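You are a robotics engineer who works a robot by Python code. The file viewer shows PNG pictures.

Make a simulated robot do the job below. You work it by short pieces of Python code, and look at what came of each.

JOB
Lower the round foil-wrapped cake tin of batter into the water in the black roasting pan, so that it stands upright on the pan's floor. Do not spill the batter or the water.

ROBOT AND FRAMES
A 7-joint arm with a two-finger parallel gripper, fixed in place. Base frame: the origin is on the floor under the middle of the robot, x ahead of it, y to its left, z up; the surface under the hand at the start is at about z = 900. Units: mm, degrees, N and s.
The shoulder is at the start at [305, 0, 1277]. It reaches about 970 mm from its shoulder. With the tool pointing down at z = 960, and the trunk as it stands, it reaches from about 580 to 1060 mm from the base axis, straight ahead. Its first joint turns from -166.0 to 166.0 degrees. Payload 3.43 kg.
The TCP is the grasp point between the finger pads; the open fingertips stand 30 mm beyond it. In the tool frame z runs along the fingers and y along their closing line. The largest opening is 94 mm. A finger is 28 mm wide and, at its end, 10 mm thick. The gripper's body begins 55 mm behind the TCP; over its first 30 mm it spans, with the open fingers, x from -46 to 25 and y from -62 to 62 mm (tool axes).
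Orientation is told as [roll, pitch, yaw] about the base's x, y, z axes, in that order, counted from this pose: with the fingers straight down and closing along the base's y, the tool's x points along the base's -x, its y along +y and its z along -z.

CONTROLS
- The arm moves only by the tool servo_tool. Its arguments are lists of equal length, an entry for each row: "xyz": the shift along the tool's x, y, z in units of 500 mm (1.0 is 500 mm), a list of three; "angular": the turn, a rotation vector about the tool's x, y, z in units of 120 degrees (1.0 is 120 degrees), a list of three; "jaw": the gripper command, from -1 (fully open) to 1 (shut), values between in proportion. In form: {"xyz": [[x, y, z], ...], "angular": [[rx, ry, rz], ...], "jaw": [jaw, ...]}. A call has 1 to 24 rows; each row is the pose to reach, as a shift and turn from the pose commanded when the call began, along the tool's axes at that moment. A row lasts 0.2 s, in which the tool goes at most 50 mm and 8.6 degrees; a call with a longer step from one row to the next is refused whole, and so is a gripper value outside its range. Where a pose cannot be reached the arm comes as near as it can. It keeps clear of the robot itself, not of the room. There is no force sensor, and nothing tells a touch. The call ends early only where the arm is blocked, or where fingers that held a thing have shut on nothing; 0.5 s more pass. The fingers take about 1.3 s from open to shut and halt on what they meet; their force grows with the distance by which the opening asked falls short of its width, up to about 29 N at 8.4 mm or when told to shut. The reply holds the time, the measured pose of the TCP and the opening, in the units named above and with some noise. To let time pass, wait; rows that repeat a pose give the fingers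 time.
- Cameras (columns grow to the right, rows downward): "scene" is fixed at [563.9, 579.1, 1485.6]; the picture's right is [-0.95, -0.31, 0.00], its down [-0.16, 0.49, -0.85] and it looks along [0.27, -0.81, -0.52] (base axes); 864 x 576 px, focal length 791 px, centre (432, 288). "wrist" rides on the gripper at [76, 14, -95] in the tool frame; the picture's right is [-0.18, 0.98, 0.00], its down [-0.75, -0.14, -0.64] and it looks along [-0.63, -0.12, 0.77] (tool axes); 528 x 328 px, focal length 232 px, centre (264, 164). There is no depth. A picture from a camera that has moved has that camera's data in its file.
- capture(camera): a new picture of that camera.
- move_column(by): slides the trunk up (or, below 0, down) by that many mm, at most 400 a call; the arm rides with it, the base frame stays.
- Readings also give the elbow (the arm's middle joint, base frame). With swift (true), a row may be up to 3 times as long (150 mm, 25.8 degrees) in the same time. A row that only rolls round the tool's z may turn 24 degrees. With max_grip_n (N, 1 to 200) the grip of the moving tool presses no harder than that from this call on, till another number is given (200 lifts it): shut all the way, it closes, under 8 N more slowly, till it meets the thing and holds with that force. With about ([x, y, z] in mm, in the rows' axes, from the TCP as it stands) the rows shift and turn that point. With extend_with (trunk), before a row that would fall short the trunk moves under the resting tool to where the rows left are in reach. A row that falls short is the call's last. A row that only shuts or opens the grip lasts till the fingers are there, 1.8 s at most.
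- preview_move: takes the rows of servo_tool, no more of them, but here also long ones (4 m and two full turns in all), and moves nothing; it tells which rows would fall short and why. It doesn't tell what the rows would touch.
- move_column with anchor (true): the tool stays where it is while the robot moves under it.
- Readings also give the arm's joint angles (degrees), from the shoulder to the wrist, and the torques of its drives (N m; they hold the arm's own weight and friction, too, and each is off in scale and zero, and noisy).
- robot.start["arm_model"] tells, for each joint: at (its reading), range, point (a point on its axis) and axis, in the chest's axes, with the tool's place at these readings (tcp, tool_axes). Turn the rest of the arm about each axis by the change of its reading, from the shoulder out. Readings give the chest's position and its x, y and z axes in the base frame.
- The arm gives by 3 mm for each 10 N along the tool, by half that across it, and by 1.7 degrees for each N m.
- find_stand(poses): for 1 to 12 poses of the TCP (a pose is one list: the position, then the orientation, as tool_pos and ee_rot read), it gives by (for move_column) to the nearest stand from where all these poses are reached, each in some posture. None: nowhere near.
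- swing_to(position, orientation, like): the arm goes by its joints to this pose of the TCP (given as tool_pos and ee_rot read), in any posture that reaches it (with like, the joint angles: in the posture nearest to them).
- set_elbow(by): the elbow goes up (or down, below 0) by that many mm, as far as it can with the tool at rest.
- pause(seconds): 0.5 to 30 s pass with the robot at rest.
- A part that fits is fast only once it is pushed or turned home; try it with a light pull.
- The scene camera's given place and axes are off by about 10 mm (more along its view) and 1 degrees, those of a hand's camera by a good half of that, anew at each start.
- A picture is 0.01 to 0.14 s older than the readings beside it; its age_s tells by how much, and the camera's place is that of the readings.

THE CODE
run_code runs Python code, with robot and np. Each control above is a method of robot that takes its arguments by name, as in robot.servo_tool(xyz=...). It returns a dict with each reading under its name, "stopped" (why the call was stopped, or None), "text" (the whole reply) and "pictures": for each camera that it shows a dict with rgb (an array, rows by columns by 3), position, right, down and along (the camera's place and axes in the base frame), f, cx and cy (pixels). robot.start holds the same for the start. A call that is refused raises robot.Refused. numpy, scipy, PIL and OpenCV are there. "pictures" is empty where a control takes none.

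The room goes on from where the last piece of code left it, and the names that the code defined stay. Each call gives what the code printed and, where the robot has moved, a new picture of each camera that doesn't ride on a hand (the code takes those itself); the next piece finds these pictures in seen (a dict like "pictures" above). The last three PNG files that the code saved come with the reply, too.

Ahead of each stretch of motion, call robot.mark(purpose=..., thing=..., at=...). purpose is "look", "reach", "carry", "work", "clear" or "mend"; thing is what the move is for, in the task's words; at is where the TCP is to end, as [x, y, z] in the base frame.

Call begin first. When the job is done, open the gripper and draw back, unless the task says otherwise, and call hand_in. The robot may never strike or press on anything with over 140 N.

Request:
begin()

```text
The code runs in /workdir/runs/start0.
clock: 0.0
tool_pos: [692.4, 64.0, 1234.0]
ee_rot: [0.0, 0.0, 0.0]
width: 94.0
joint angles: [42.9, 87.7, -60.8, 124.5, 105.5, -115.2, 84.5]
joint torques: [2.57, 23.11, 9.01, -1.46, -0.1, 0.0, 0.31]
elbow: [625.3, -250.2, 1280.5]
trunk travel left (down, up): [-392.0, 98.0]
chest position: [306.1, 0.0, 1275.7]
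chest axes: [[1.0, -0.0002, -0.0016], [0.0002, 1.0, 0.0001], [0.0016, -0.0001, 1.0]]
at 0 s; pictures: scene
```

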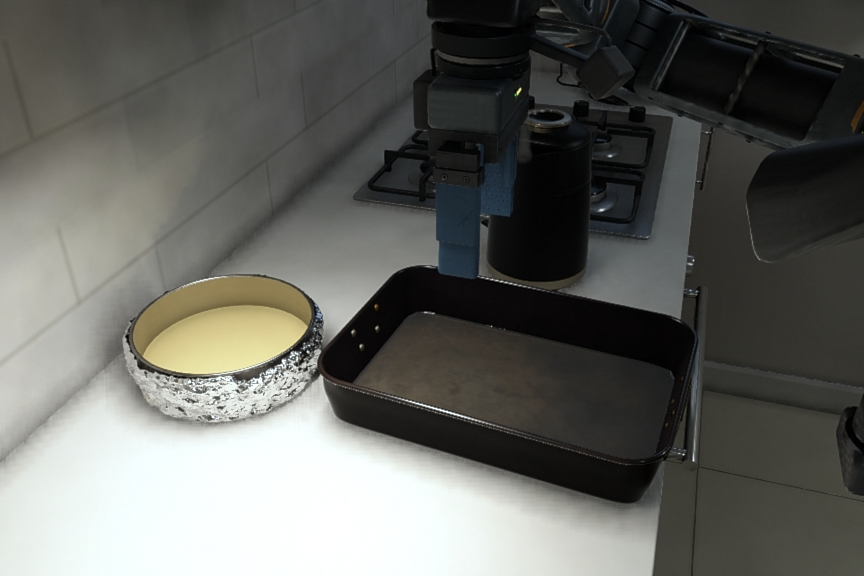

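```python
from PIL import Image
import json
print(robot.start.keys())
print(robot.start['arm_model'])
s=robot.capture(camera='scene'); w=robot.capture(camera='wrist')
S=s['pictures']['scene']; W=w['pictures']['wrist']
for P in (S,W):
    print({k:v for k,v in P.items() if k!='rgb'})
Image.fromarray(S['rgb']).resize((1728,1152),Image.LANCZOS).save('s0.png')
Image.fromarray(W['rgb']).resize((1584,984),Image.LANCZOS).save('w0.png')
print(w['text'])
```

```text
dict_keys(['stopped', 'text', 'clock', 'tool_pos', 'ee_rot', 'width', 'joint angles', 'joint torques', 'elbow', 'trunk travel left (down, up)', 'chest position', 'chest axes', 'pictures', 'arm_model'])
{'at': [42.89, 87.67, -60.76, 124.53, 105.53, -115.16, 84.5], 'range': [[-164.0, 164.0], [-84.0, 124.0], [-147.0, 147.0], [2.0, 147.0], [-164.0, 164.0], [-115.0, 115.0], [-172.0, 172.0]], 'point': [[-2.1, 0.2, 101.3], [-2.0, 0.2, 1.3], [86.5, -82.0, -3.4], [316.6, -249.3, 4.6], [363.4, -154.3, 62.7], [384.2, 64.5, 166.0], [384.4, 64.5, 96.0]], 'axis': [[0.0016, -0.0001, -1.0], [-0.6806, -0.7327, -0.001], [0.7321, -0.68, -0.0394], [-0.3078, -0.3819, 0.8714], [0.0856, 0.9011, 0.4251], [0.9954, -0.0957, 0.0024], [0.0024, -0.0003, -1.0]], 'slides': [False, False, False, False, False, False, False], 'tcp': [384.7, 64.5, -39.0], 'tool_axes': [[-1.0, -0.0001, -0.0024], [-0.0001, 1.0, -0.0003], [0.0024, -0.0003, -1.0]]}
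{'position': array([ 563.9,  579.1, 1485.6]), 'right': array([-0.9497, -0.313 ,  0.    ]), 'down': array([-0.163 ,  0.4946, -0.8537]), 'along': array([ 0.2672, -0.8108, -0.5208]), 'f': 791.3, 'cx': 432.0, 'cy': 288.0, 'age_s': 0.025}
{'position': array([ 617.6,   79.6, 1329.5]), 'right': array([ 1.851e-01,  9.827e-01, -1.000e-04]), 'down': array([ 0.7541, -0.1419,  0.6412]), 'along': array([ 0.6301, -0.1187, -0.7674]), 'f': 231.8, 'cx': 264.0, 'cy': 164.0, 'age_s': 0.035}
taken
at 0 s; pictures: s0.png, w0.png
```

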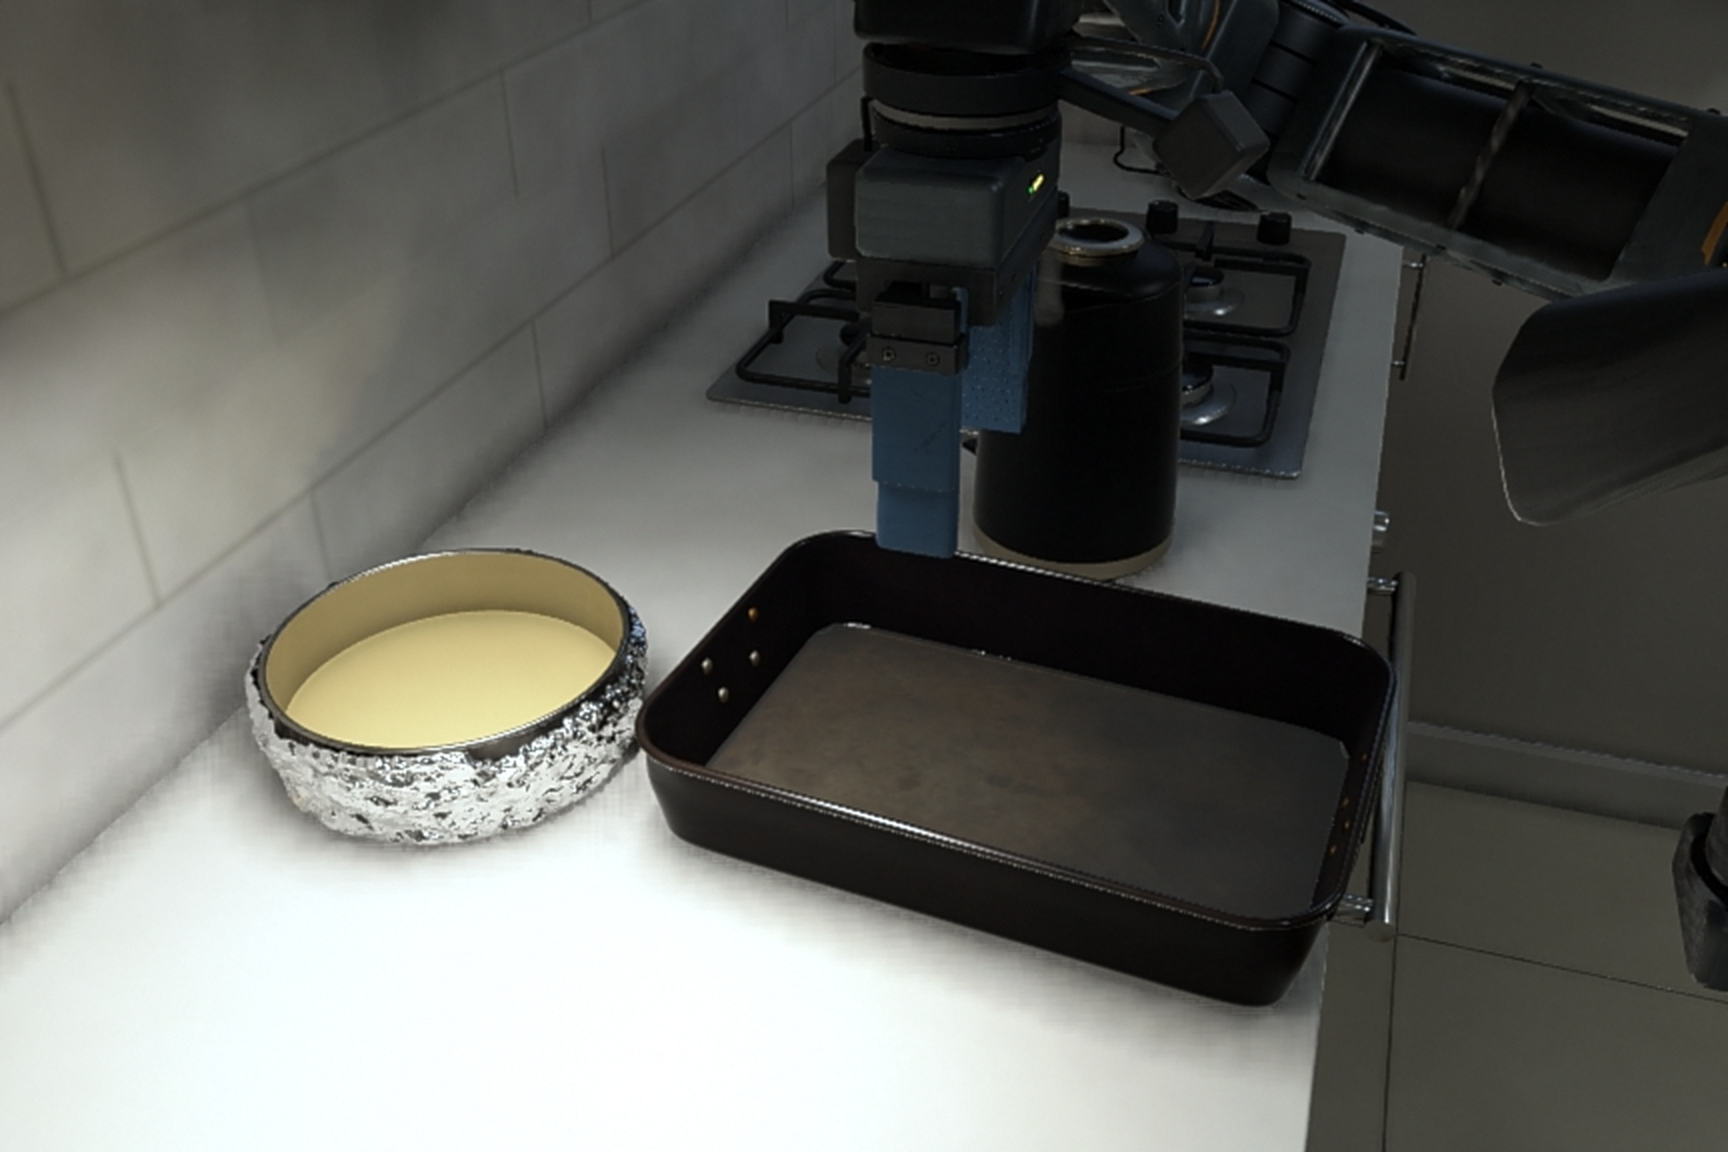

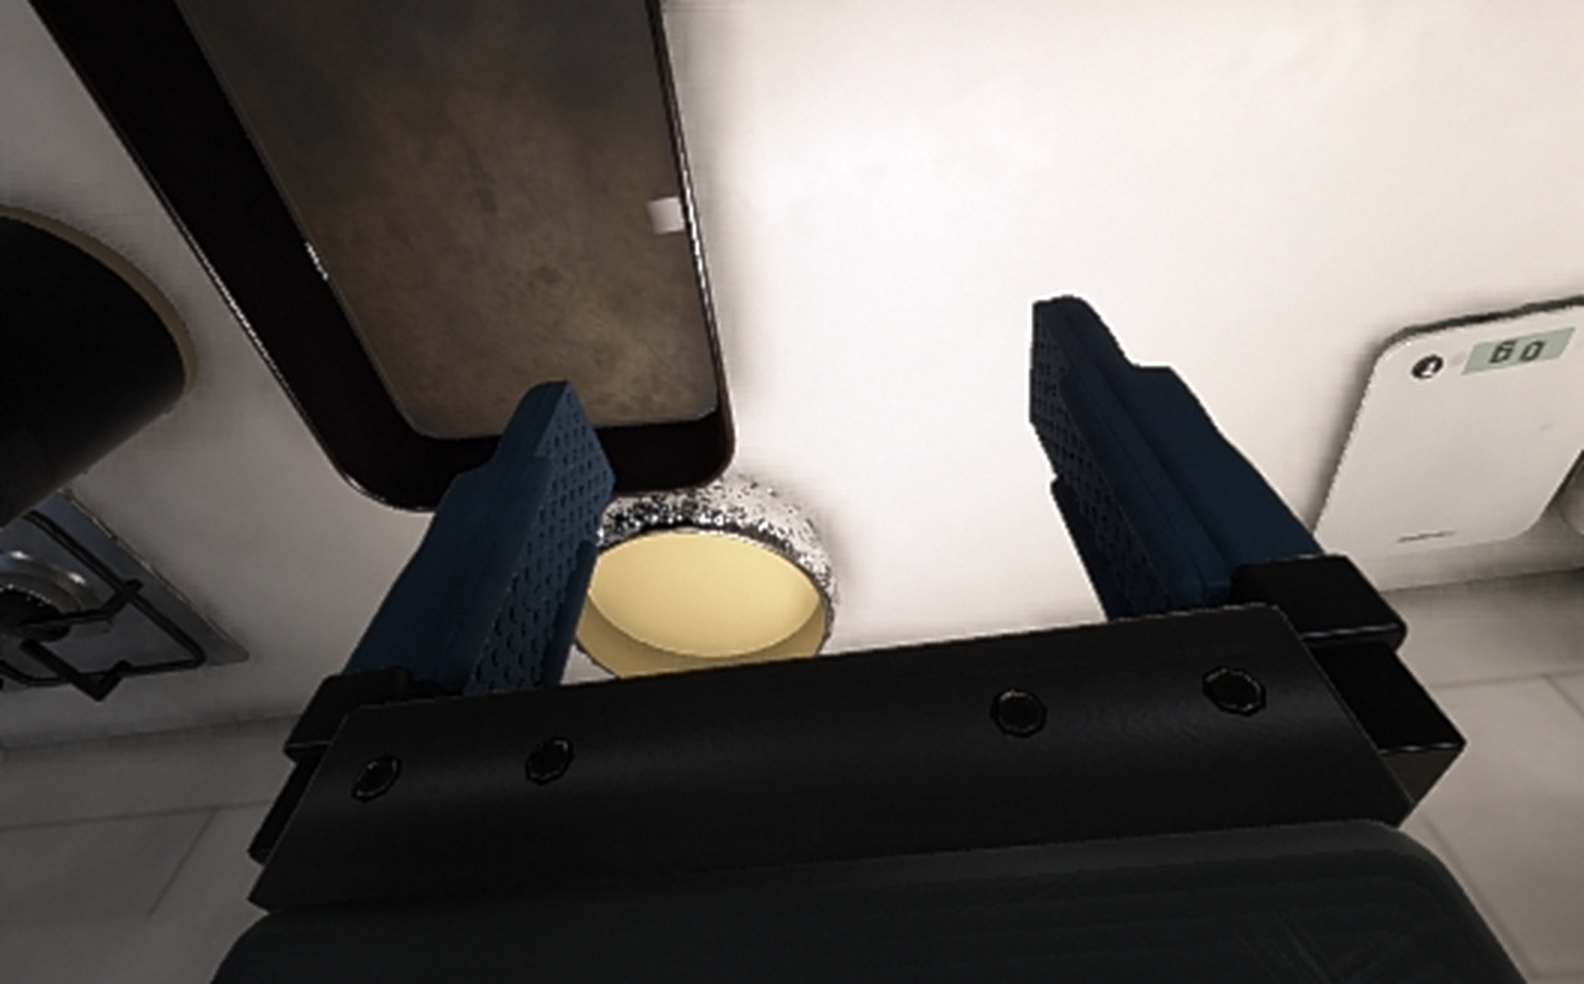

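```python
import cv2
def ray(P,u,v):
    d=P['along']+P['right']*(u-P['cx'])/P['f']+P['down']*(v-P['cy'])/P['f']
    return d/np.linalg.norm(d)
def atz(P,u,v,z):
    d=ray(P,u,v); return P['position']+d*(z-P['position'][2])/d[2]
def proj(P,X):
    d=np.asarray(X,float)-P['position']
    return np.stack([P['cx']+P['f']*(d@P['right'])/(d@P['along']),P['cy']+P['f']*(d@P['down'])/(d@P['along'])],-1)
def avg(cam,n=6):
    Ps=[robot.capture(camera=cam)['pictures'][cam] for _ in range(n)]
    P=dict(Ps[-1]); P['rgb']=np.mean([p['rgb'].astype(float) for p in Ps],0).round().astype(np.uint8)
    for k in ('position','right','down','along'): P[k]=np.mean([p[k] for p in Ps],0)
    return P
def crop(P,box,sc,name,gamma=1.0,grid=20,pts=None):
    x0,y0,x1,y1=box
    im=(255*(P['rgb'][y0:y1,x0:x1]/255.)**gamma).astype(np.uint8)
    im=cv2.resize(im,None,fx=sc,fy=sc,interpolation=cv2.INTER_CUBIC)
    if grid:
        for x in range((x0//grid+1)*grid,x1,grid):
            X=int((x-x0+.5)*sc); cv2.line(im,(X,0),(X,10),(255,0,0),1); cv2.putText(im,str(x),(X-12,22),0,.4,(255,0,0),1)
        for y in range((y0//grid+1)*grid,y1,grid):
            Y=int((y-y0+.5)*sc); cv2.line(im,(0,Y),(10,Y),(255,0,0),1); cv2.putText(im,str(y),(12,Y+4),0,.4,(255,0,0),1)
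    if pts is not None:
        for pp,c in pts:
            for u,v in pp: cv2.circle(im,(int((u-x0+.5)*sc),int((v-y0+.5)*sc)),1,c,-1)
    Image.fromarray(im).save(name)
S0=avg('scene'); W0=avg('wrist')
crop(S0,(110,255,350,435),6,'a.png')
crop(W0,(170,140,300,240),10,'b.png')
crop(S0,(300,240,720,520),4,'c.png',gamma=.5)
print(robot.capture(camera='scene'))
```

```text
{'stopped': None, 'text': 'taken', 'taken': '', 'pictures': {'scene': {'position': array([ 563.9,  579.1, 1485.6]), 'right': array([-0.9497, -0.313 ,  0.    ]), 'down': array([-0.163 ,  0.4946, -0.8537]), 'along': array([ 0.2672, -0.8108, -0.5208]), 'f': 791.3, 'cx': 432.0, 'cy': 288.0, 'age_s': 0.025, 'rgb': array([[[ 72,  71,  66],
        [ 74,  73,  67],
        [ 76,  75,  67],
        ...,
        [ 50,  50,  46],
        [ 49,  49,  45],
        [ 48,  47,  44]],

       [[ 74,  73,  67],
        [ 77,  75,  68],
        [ 77,  75,  67],
        ...,
        [ 50,  50,  45],
        [ 49,  49,  45],
        [ 50,  49,  45]],

       [[ 76,  74,  67],
        [ 77,  75,  67],
        [ 78,  75,  68],
        ...,
        [ 49,  49,  45],
        [ 50,  50,  46],
        [ 50,  50,  47]],

       ...,

       [[230, 236, 231],
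        [230, 237, 231],
        [231, 238, 233],
        ...,
        [ 82,  82,  74],
        [ 83,  83,  74],
        [ 83,  83,  74]],

       [[230, 237, 231],
        [230, 237, 231],
        [231, 238, 232],
        ...,
        [ 83,  82,  74],
        [ 82,  82,  73],
        [ 84,  84,  74]],

       [[232, 238, 232],
        [232, 239, 233],
        [231, 238, 232],
        ...,
        [ 82,  82,  74],
        [ 82,  83,  74],
        [ 83,  83,  73]]], shape=(576, 864, 3), dtype=uint8)}}}
at 0 s; pictures: a.png, b.png, c.png
```

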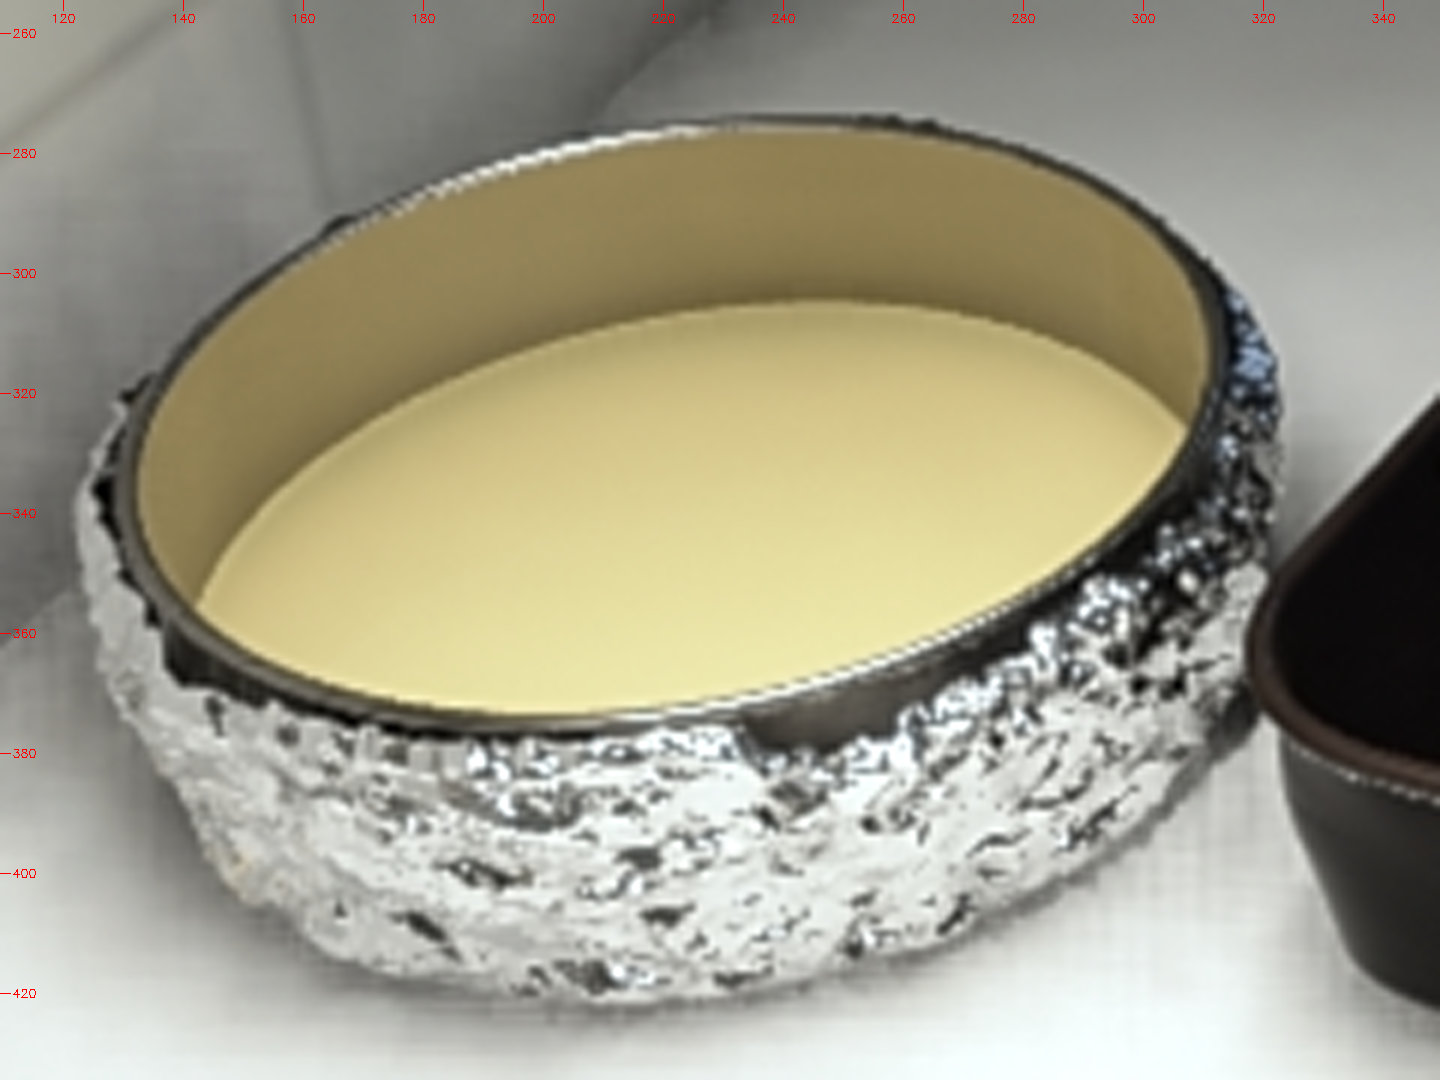

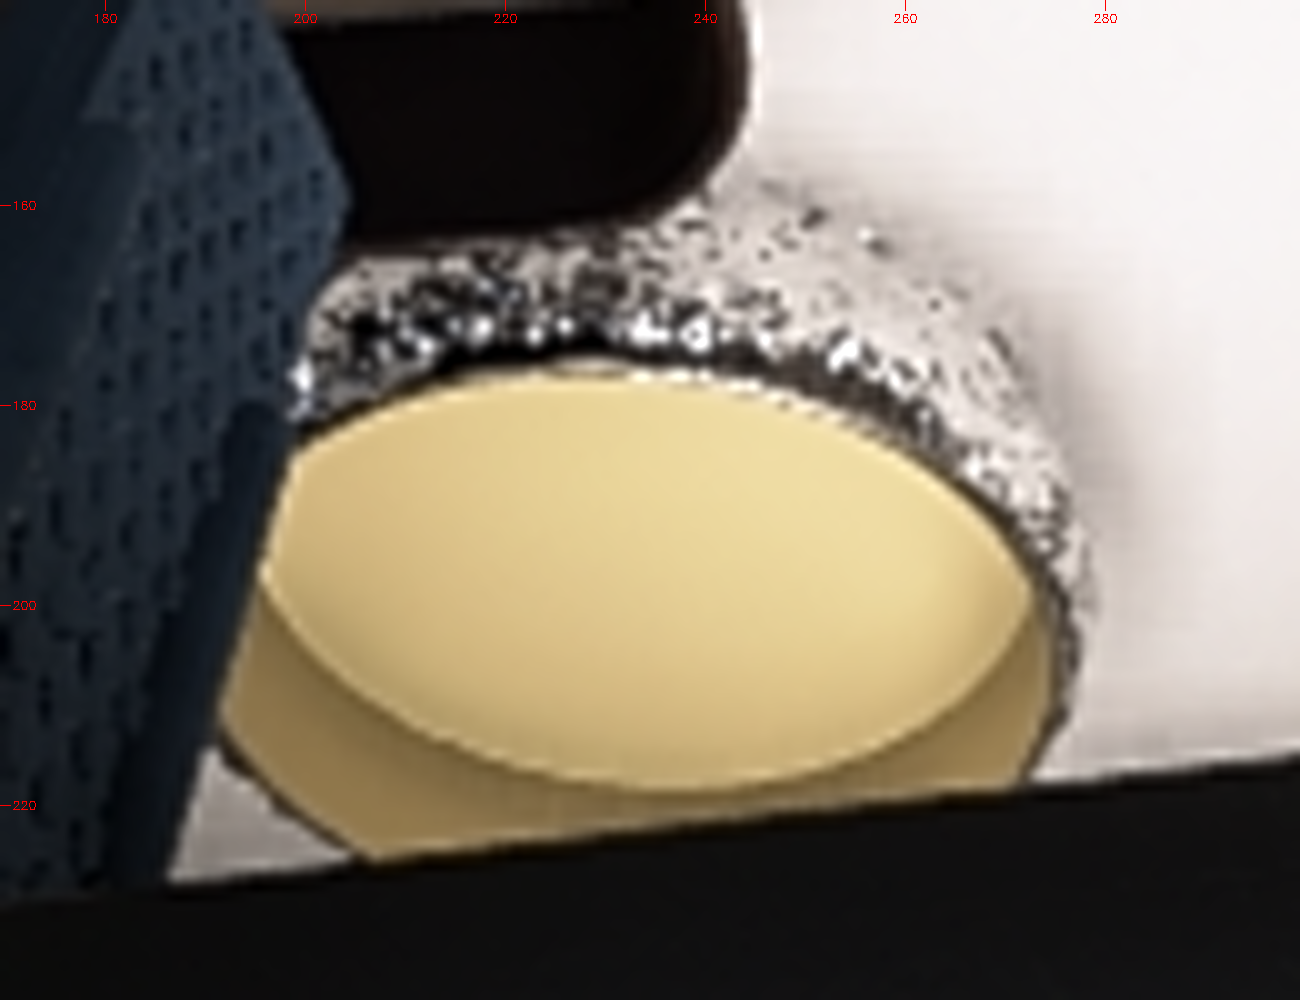

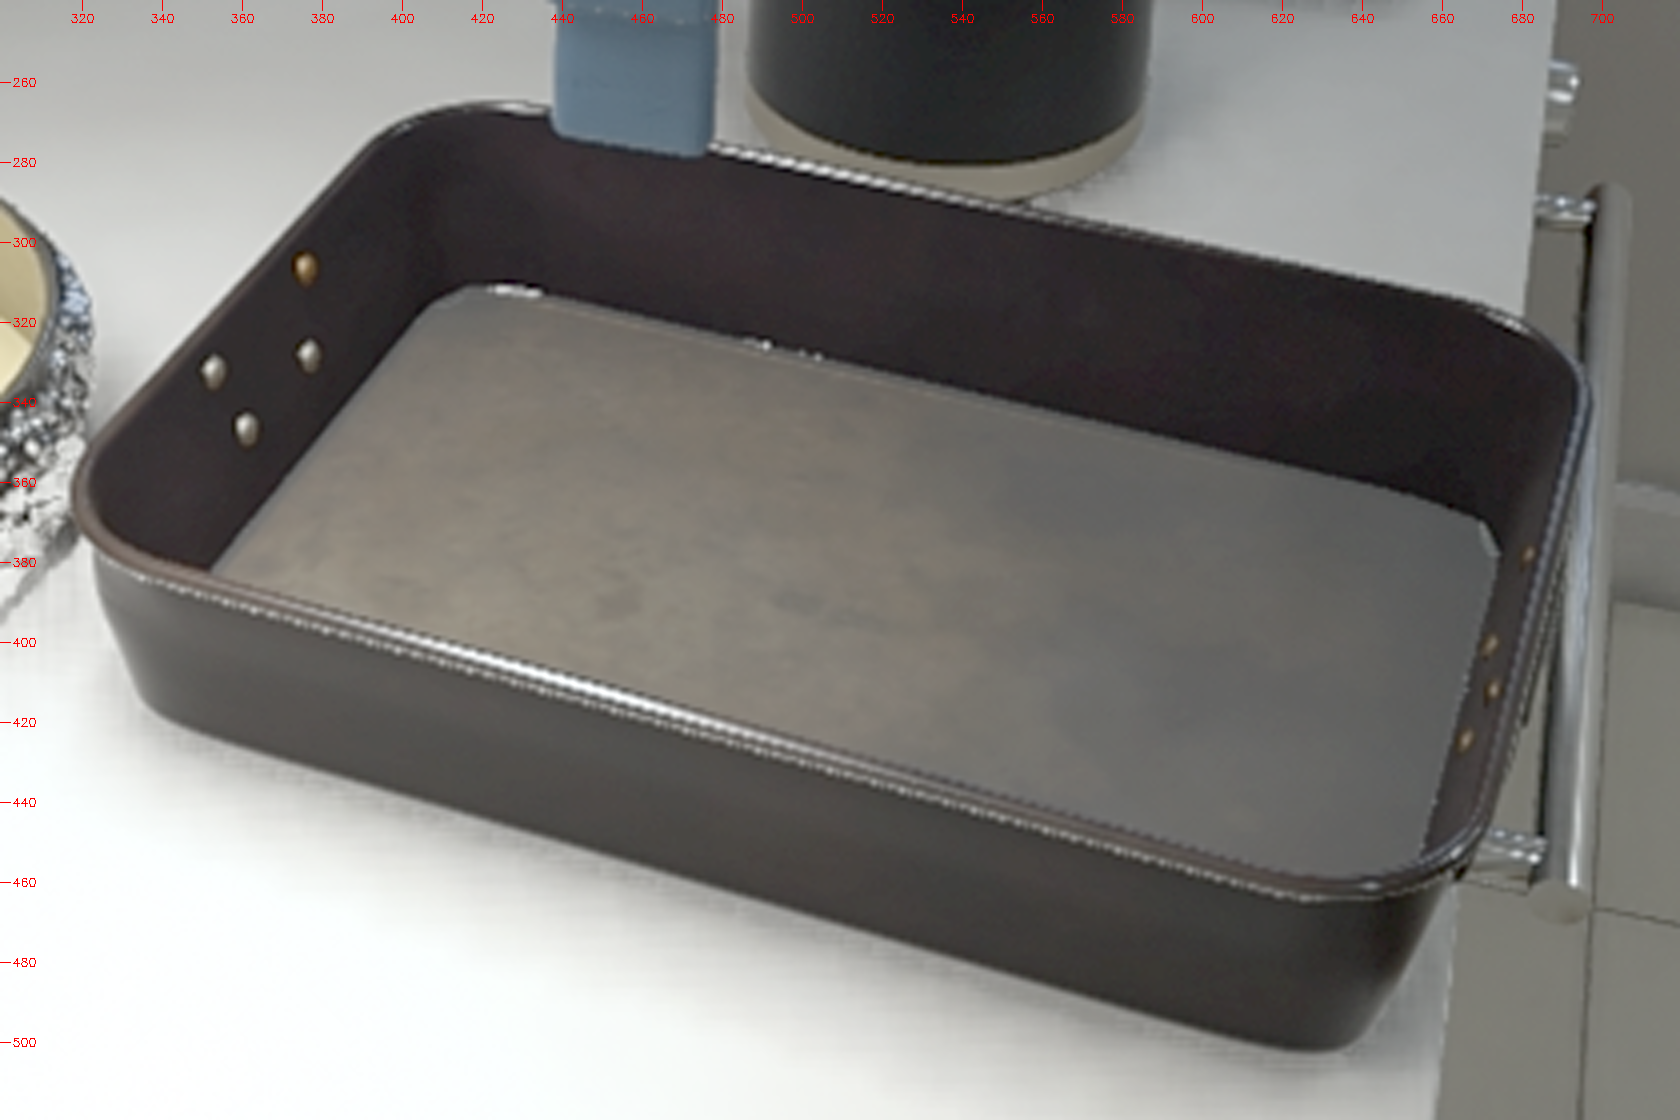

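```python
from scipy.optimize import least_squares
def c2p(pts,o,sc): return np.array(pts,float)/sc+np.array(o)  # pixel-edge convention (centre cx = W/2)
rimS=c2p([(137,490),(160,400),(250,300),(400,215),(600,152),(780,130),(950,140),(1100,200),(1180,280),(1207,360),(1185,430),(1100,530),(950,622),(750,690),(560,714),(400,703),(280,665),(195,610)],(110,255),6)
batS=c2p([(197,605),(250,520),(350,440),(500,362),(650,318),(820,300),(980,318),(1100,365),(1183,428)],(110,255),6)
rimW=c2p([(300,450),(400,400),(500,381),(600,380),(700,388),(800,412),(900,455),(980,520),(1035,595),(1052,670),(1040,740),(1025,780),(360,855),(290,800),(230,730)],(170,140),10)
batW=c2p([(265,580),(330,665),(420,730),(530,773),(680,792),(800,780),(900,745),(980,680),(1030,605)],(170,140),10)
def fitc(P,pts,z):
    X=np.array([atz(P,u,v,z) for u,v in pts])[:,:2]
    r=least_squares(lambda p:np.linalg.norm(X-p[:2],axis=1)-p[2],[*X.mean(0),90])
    return r.x.round(1),np.std(r.fun).round(2)
for z in (940,950,960,970,980,990):
    print(z,'rim',fitc(S0,rimS,z),fitc(W0,rimW,z))
for z in (910,920,930,940,950):
    print(z,'bat',fitc(S0,batS,z),fitc(W0,batW,z))
botS=c2p([(250,900),(350,965),(500,995),(650,1005),(800,980),(950,935),(1100,865),(1200,770)],(110,255),6)
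print('bottom',fitc(S0,botS,900))
panrim=c2p([(75,490),(110,560),(400,640),(900,795),(1300,895),(1400,890),(1480,830),(1585,390),(1560,345),(1480,305),(1000,200),(720,145),(500,103),(400,120),(200,340)],(300,240),4)
for z in (965,975,985): print(z,np.array([atz(S0,u,v,z)[:2] for u,v in panrim]).round().tolist())
panbot=c2p([(150,710),(220,748),(700,885),(1280,1048),(1350,1045)],(300,240),4)
print(np.array([atz(S0,u,v,900)[:2] for u,v in panbot]).round().tolist())
panW=c2p([(30,0),(200,250),(340,475),(420,512),(620,497),(700,487),(735,440),(700,215),(660,0)],(0,0),3)
for z in (965,975,985): print(z,np.array([atz(W0,u,v,z)[:2] for u,v in panW]).round().tolist())
print('wall',[atz(S0,u,v,900).round() for u,v in [(0,462),(120,355),(225,258),(410,97)]], [atz(W0,u/3,v/3,900).round() for u,v in [(1580,565),(1390,592),(290,716),(0,752)]])
print('counter edge',[atz(S0,u,v,900).round() for u,v in [(653,575),(683,300),(700,130)]])
```

```text
940 rim (array([1064.9, -115.4,  106.9]), np.float64(1.15)) (array([1070.9,  -88.1,  110.3]), np.float64(0.85))
950 rim (array([1055.7, -102.7,  105. ]), np.float64(1.13)) (array([1059.2,  -83.8,  107.5]), np.float64(0.83))
960 rim (array([1046.6,  -90. ,  103. ]), np.float64(1.1)) (array([1047.6,  -79.5,  104.6]), np.float64(0.81))
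970 rim (array([1037.4,  -77.2,  101.1]), np.float64(1.08)) (array([1036. ,  -75.2,  101.8]), np.float64(0.79))
980 rim (array([1028.2,  -64.5,   99.1]), np.float64(1.06)) (array([1024.3,  -70.9,   99. ]), np.float64(0.77))
990 rim (array([1019. ,  -51.8,   97.1]), np.float64(1.04)) (array([1012.7,  -66.5,   96.1]), np.float64(0.74))
910 bat (array([1050. ,  -97.2,  103.8]), np.float64(0.79)) (array([1053.9,  -81.3,  104. ]), np.float64(0.59))
920 bat (array([1041.6,  -85.5,  102. ]), np.float64(0.77)) (array([1043.5,  -77.4,  101.5]), np.float64(0.57))
930 bat (array([1033.1,  -73.7,  100.2]), np.float64(0.76)) (array([1033.1,  -73.6,   99. ]), np.float64(0.56))
940 bat (array([1024.7,  -62. ,   98.4]), np.float64(0.75)) (array([1022.7,  -69.8,   96.5]), np.float64(0.54))
950 bat (array([1016.3,  -50.2,   96.6]), np.float64(0.73)) (array([1012.3,  -65.9,   94.1]), np.float64(0.53))
bottom (array([1043. ,  -87.4,  109.7]), np.float64(0.77))
965 [[900.0, -44.0], [878.0, -19.0], [793.0, -12.0], [659.0, 5.0], [563.0, 9.0], [542.0, 1.0], [525.0, -26.0], [509.0, -223.0], [517.0, -244.0], [541.0, -259.0], [689.0, -273.0], [781.0, -279.0], [858.0, -282.0], [885.0, -261.0], [896.0, -122.0]]
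975 [[893.0, -32.0], [872.0, -7.0], [789.0, -0.0], [657.0, 16.0], [563.0, 20.0], [542.0, 12.0], [526.0, -14.0], [510.0, -207.0], [518.0, -228.0], [541.0, -243.0], [686.0, -257.0], [777.0, -262.0], [852.0, -266.0], [879.0, -245.0], [890.0, -109.0]]
985 [[887.0, -20.0], [866.0, 4.0], [784.0, 11.0], [655.0, 27.0], [563.0, 31.0], [542.0, 23.0], [527.0, -3.0], [511.0, -192.0], [519.0, -213.0], [542.0, -227.0], [684.0, -241.0], [773.0, -246.0], [846.0, -249.0], [873.0, -229.0], [884.0, -95.0]]
[[878.0, -35.0], [853.0, -26.0], [713.0, -16.0], [562.0, -6.0], [546.0, -13.0]]
965 [[586.0, -247.0], [695.0, -254.0], [846.0, -271.0], [887.0, -236.0], [899.0, -94.0], [901.0, -37.0], [867.0, -5.0], [726.0, 11.0], [636.0, 18.0]]
975 [[587.0, -238.0], [693.0, -245.0], [840.0, -262.0], [879.0, -227.0], [892.0, -89.0], [893.0, -34.0], [860.0, -2.0], [723.0, 13.0], [635.0, 20.0]]
985 [[588.0, -229.0], [691.0, -235.0], [834.0, -252.0], [872.0, -219.0], [884.0, -84.0], [885.0, -31.0], [854.0, -0.0], [720.0, 15.0], [635.0, 22.0]]
wall [array([1184.,  140.,  900.]), array([1184.,  -58.,  900.]), array([1190., -317.,  900.]), array([ 1183., -1135.,   900.])] [array([1181.,  681.,  900.]), array([1189.,  529.,  900.]), array([1184., -590.,  900.]), array([1189., -971.,  900.])]
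counter edge [array([524.,  72., 900.]), array([ 524., -411.,  900.]), array([  527., -1118.,   900.])]
at 0 s; pictures: none, as the robot has not moved
```

```python
from scipy.spatial.transform import Rotation as Rot
D=np.diag([-1.,1,-1])
def Rof(rpy): return Rot.from_euler('xyz',rpy,degrees=True).as_matrix()@D
def rpyof(R): return Rot.from_matrix(R@D).as_euler('xyz',degrees=True)
p0=np.array(robot.start['tool_pos']); R0=Rof(robot.start['ee_rot'])
tips=np.array([[14,-47,30],[-14,-47,30],[14,47,30],[-14,47,30],[14,57,30],[-14,57,30],[14,-57,30],[14,47,0],[-14,47,0],[14,-47,0],[-14,-47,0]])
X=p0+tips@R0.T
print(proj(W0,X).round(1)*3); print(proj(S0,X).round(1))
crop(W0,(100,80,460,250),4,'a.png',gamma=.5,pts=[(proj(W0,X)-.5,(255,0,0))])
crop(S0,(400,90,620,300),6,'b.png',gamma=.6,pts=[(proj(S0,X)-.5,(255,0,0))])
kb=[(487,268),(500,281),(540,291),(570,286),(586,270)]
print('kettle',fitc(S0,kb,900))
kw=c2p([(0,203),(80,225),(150,280),(190,340),(195,380)],(0,0),3); print(fitc(W0,kw,900))
for z in (1080,1100,1120,1140): print(z,atz(S0,548,118,z).round())
for z in (905,915,925,935): print(z,atz(S0,600,353.5,z).round(),atz(S0,500,329,z).round(),atz(W0,318/3,260/3,z).round(),atz(S0,380,340,z).round(),atz(W0,650/3,425/3,z).round())
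cmd={'p':p0.copy(),'R':R0.copy()}
def rows_for(poses):
    xyz=[(cmd['R'].T@(np.array(p)-cmd['p'])/500).tolist() for p,R in poses]
    ang=[(Rot.from_matrix(cmd['R'].T@R).as_rotvec(degrees=True)/120).tolist() for p,R in poses]
    return xyz,ang
def jawof(w): return float(np.clip(1-2*w/94,-1,1))
poses=[([962,-2,1040],Rof([0,0,45])),([962,-2,965],Rof([0,0,45])),([962,-2,1080],Rof([0,0,45])),([633,-52,1080],Rof([0,0,45])),([633,-52,965],Rof([0,0,45]))]
xyz,ang=rows_for(poses)
print(robot.preview_move(xyz=xyz,angular=ang,jaw=[0]*len(xyz)))
poses=poses[:3]+[([604,-116,1080],Rof([0,0,85])),([604,-116,965],Rof([0,0,85]))]
xyz,ang=rows_for(poses)
print(robot.preview_move(xyz=xyz,angular=ang,jaw=[0]*len(xyz)))
```

```text
[[ 546.   366. ]
 [ 595.8  471.9]
 [1015.8  284.4]
 [1013.4  408. ]
 [1070.4  274.8]
 [1061.7  400.5]
 [ 500.4  373.8]
 [1063.5  364.2]
 [1054.2  499.2]
 [ 498.3  453.9]
 [ 562.8  566.4]]
[[516.  217.7]
 [482.2 212.8]
 [485.7 274.1]
 [447.7 267.9]
 [482.  281. ]
 [443.5 274.6]
 [518.8 212.4]
 [487.2 236.2]
 [448.1 230.4]
 [518.1 183. ]
 [483.4 178.5]]
kettle (array([ 737.8, -443.8,   73.8]), np.float64(0.22))
(array([ 731.9, -431.4,   74.3]), np.float64(1.18))
1080 [ 760. -579. 1080.]
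1100 [ 750. -521. 1100.]
1120 [ 741. -464. 1120.]
1140 [ 731. -407. 1140.]
905 [ 615. -242.  905.] [ 746. -255.  905.] [ 727. -241.  905.] [ 885. -183.  905.] [884. -77. 905.]
915 [ 614. -228.  915.] [ 743. -241.  915.] [ 724. -233.  915.] [ 879. -170.  915.] [877. -73. 915.]
925 [ 613. -214.  925.] [ 740. -227.  925.] [ 722. -226.  925.] [ 874. -157.  925.] [871. -70. 925.]
935 [ 612. -199.  935.] [ 737. -212.  935.] [ 719. -218.  935.] [ 868. -144.  935.] [865. -66. 935.]
{'stopped': None, 'text': 'every row is in reach', 'every row is in reach': '', 'pictures': {}}
{'stopped': None, 'text': 'every row is in reach', 'every row is in reach': '', 'pictures': {}}
at 0 s; pictures: scene, a.png, b.png
```

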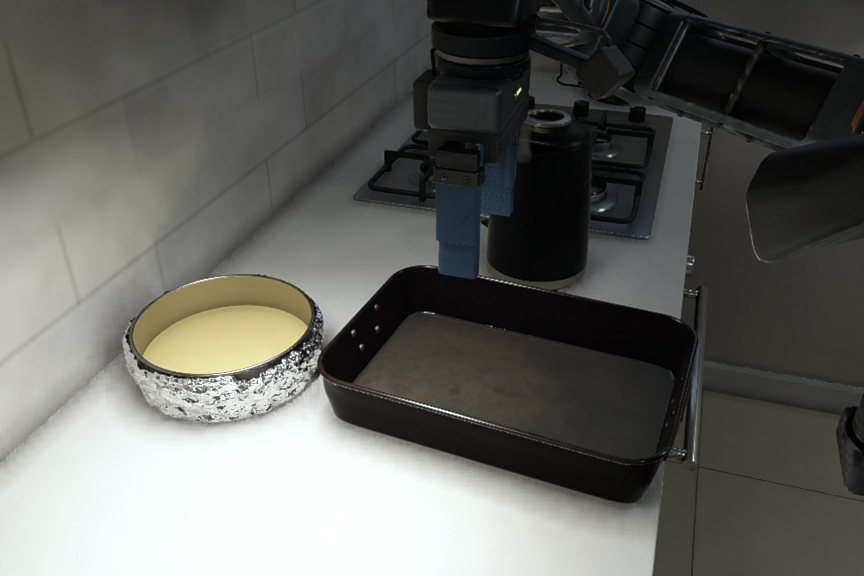

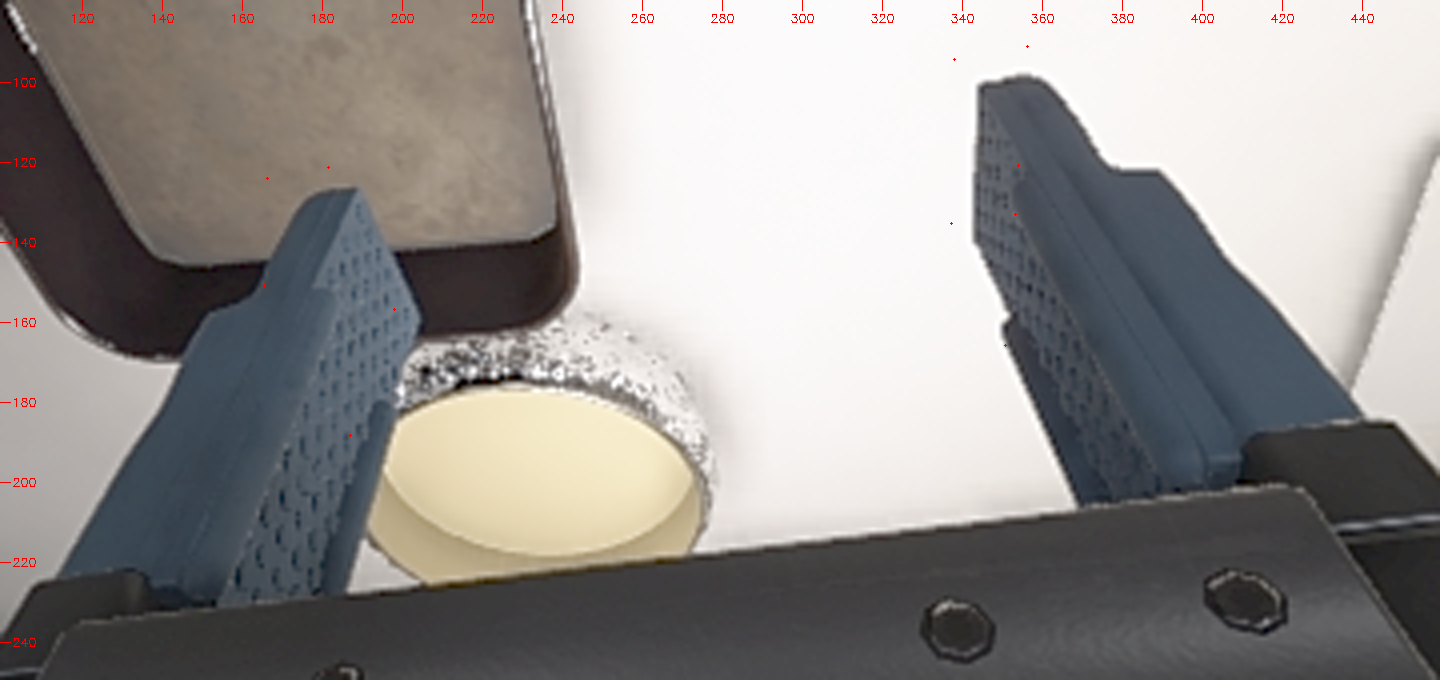

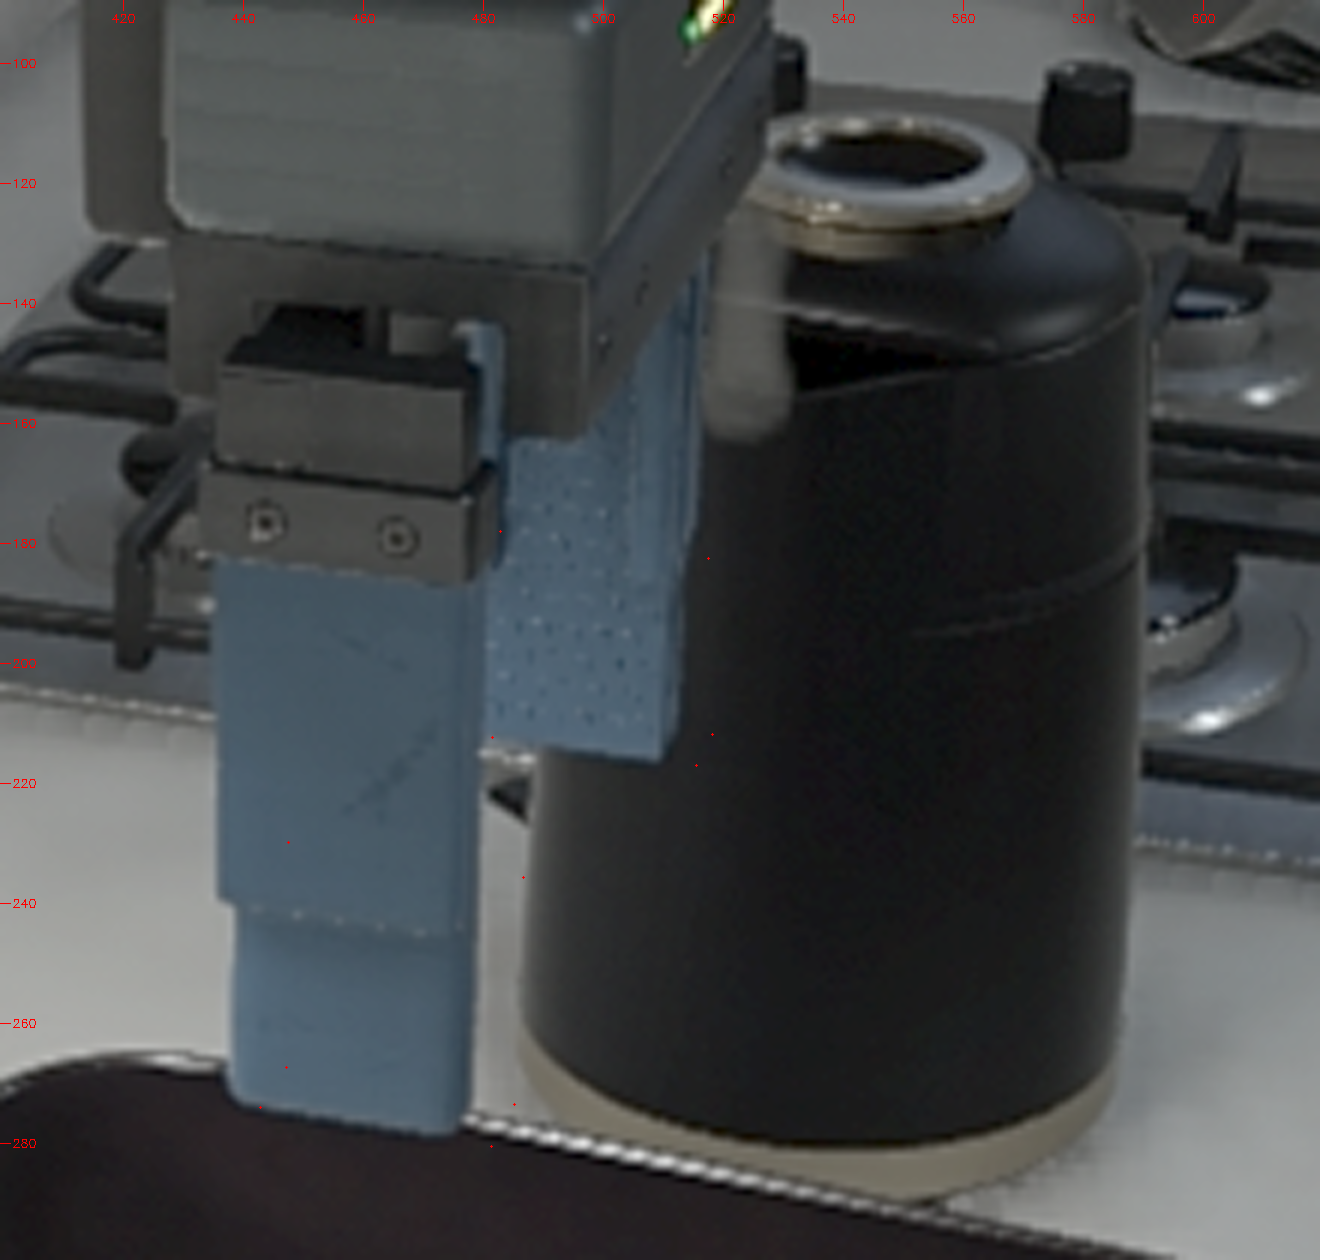

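```python
from scipy.spatial.transform import Slerp
log=[]
def ease(n):
    t=np.arange(1,n+1)/n; return t*t*(3-2*t)
def send(poses,jaws,**kw):
    xyz,ang=rows_for(poses)
    r=robot.servo_tool(xyz=xyz,angular=ang,jaw=[float(j) for j in jaws],**kw)
    if r['stopped'] is None:
        cmd['p']=np.array(poses[-1][0],float); cmd['R']=poses[-1][1]
    log.append(r); print(r['text']); return r
def line(p,R,n):
    sl=Slerp([0,1],Rot.from_matrix([cmd['R'],R]))
    return [(cmd['p']+(np.array(p)-cmd['p'])*s,sl(min(s,1)).as_matrix()) for s in ease(n)]
robot.mark(purpose='reach',thing='foil-wrapped cake tin',at=[961,-2,1035])
n=12
r1=send(line([961,-2,1035],Rof([0,0,45]),n),[jawof(94+(40-94)*s) for s in ease(n)])
S1=avg('scene'); W1=avg('wrist')
print({k:v for k,v in W1.items() if k!='rgb'})
th=np.linspace(0,2*np.pi,180)
def circ(c,r,z): return np.stack([c[0]+r*np.cos(th),c[1]+r*np.sin(th),z+0*th],1)
crop(W1,(0,0,528,328),3,'a.png',pts=[(proj(W1,circ((1035,-75),101,971))-.5,(255,0,0)),(proj(W1,circ((1033,-74),100,930))-.5,(0,0,255))])
```

```text
clock: 3.6
tool_pos: [960.6, -1.5, 1036.5]
ee_rot: [0.3, 0.1, 44.7]
width: 39.8
joint angles: [34.7, 85.9, -88.8, 73.8, 85.8, -90.1, -5.6]
joint torques: [2.56, 32.22, 10.91, 2.72, -0.02, -0.03, 0.35]
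elbow: [657.9, -196.4, 1248.5]
joints allow a turn about the tool's z of: [180.0, -160.0]
trunk travel left (down, up): [-392.0, 98.0]
chest position: [307.4, -0.2, 1274.4]
chest axes: [[1.0, 0.0, -0.0017], [0.0, 1.0, 0.0001], [0.0017, -0.0001, 1.0]]
{'position': array([ 897.2,  -43.7, 1132.3]), 'right': array([-0.5603,  0.8282,  0.003 ]), 'down': array([0.6366, 0.4283, 0.6413]), 'along': array([ 0.5299,  0.3613, -0.7673]), 'f': 231.8, 'cx': 264.0, 'cy': 164.0, 'age_s': 0.035}
at 4 s; pictures: scene, a.png
```

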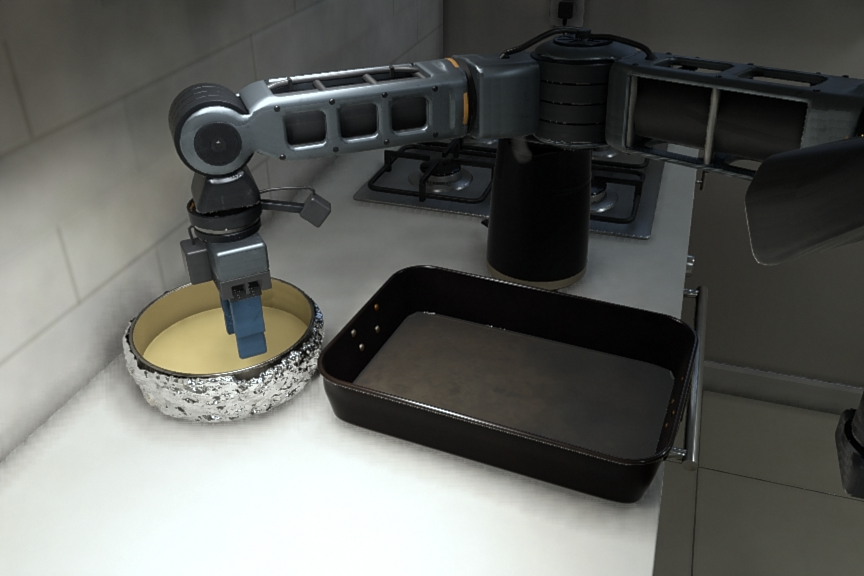

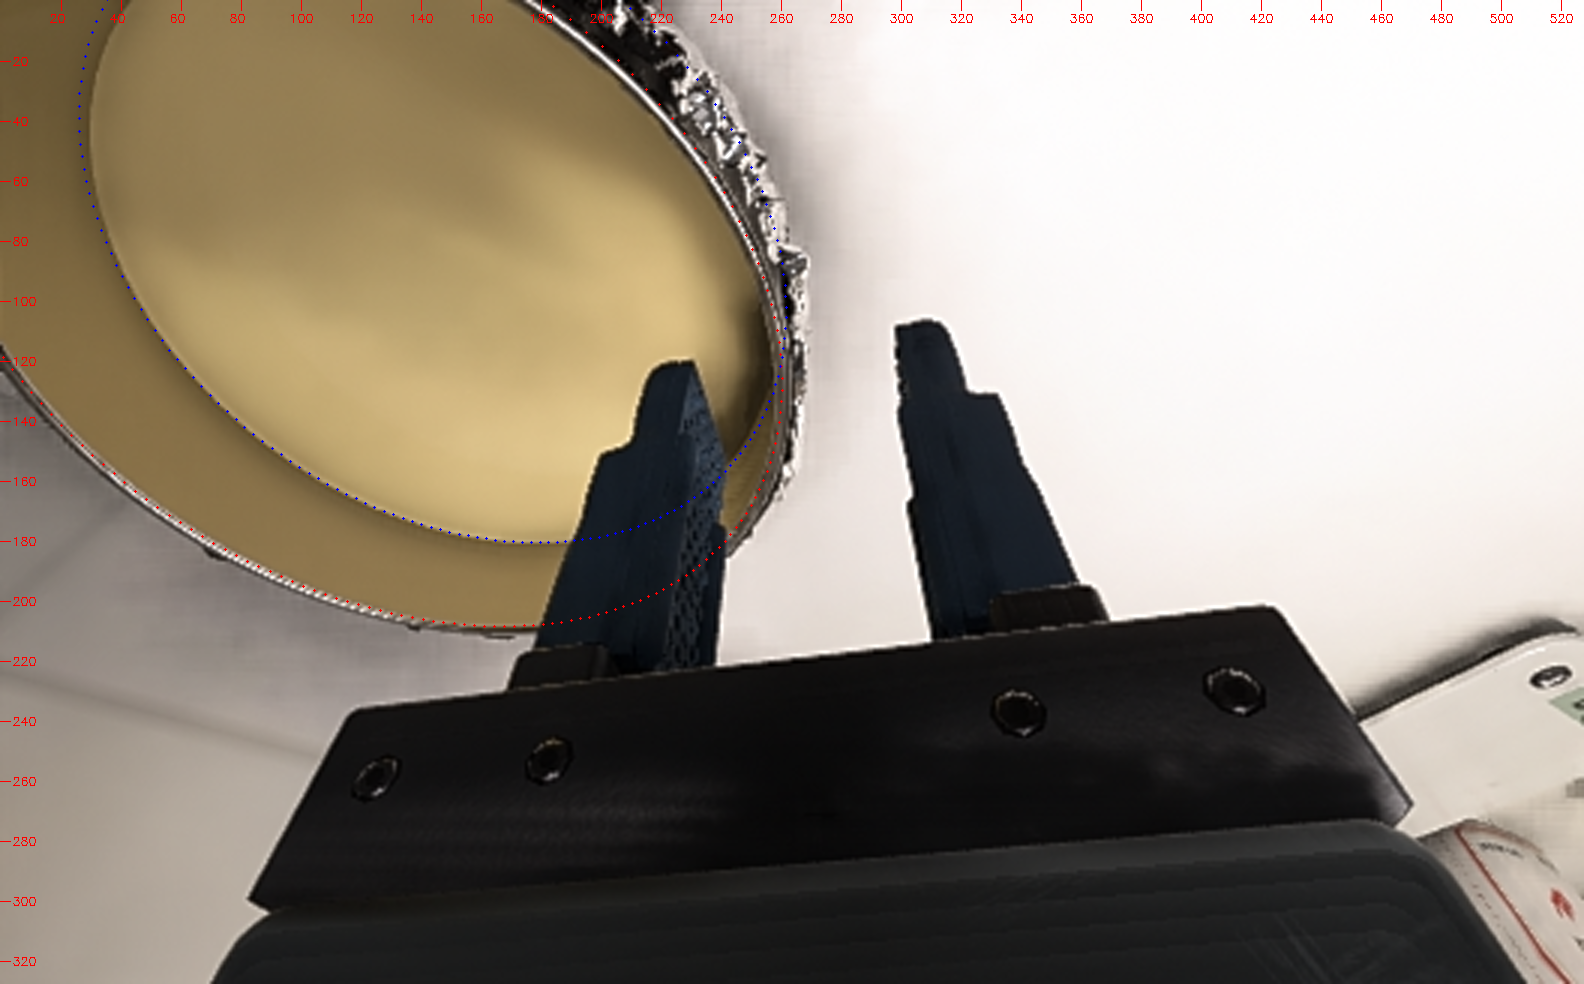

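```python
crop(S1,(190,260,330,400),9,'a.png',gamma=.7)
crop(W1,(190,70,350,210),8,'b.png',gamma=.6)
crop(W1,(0,0,280,220),5,'c.png')
```

```text
at 4 s; pictures: a.png, b.png, c.png
```

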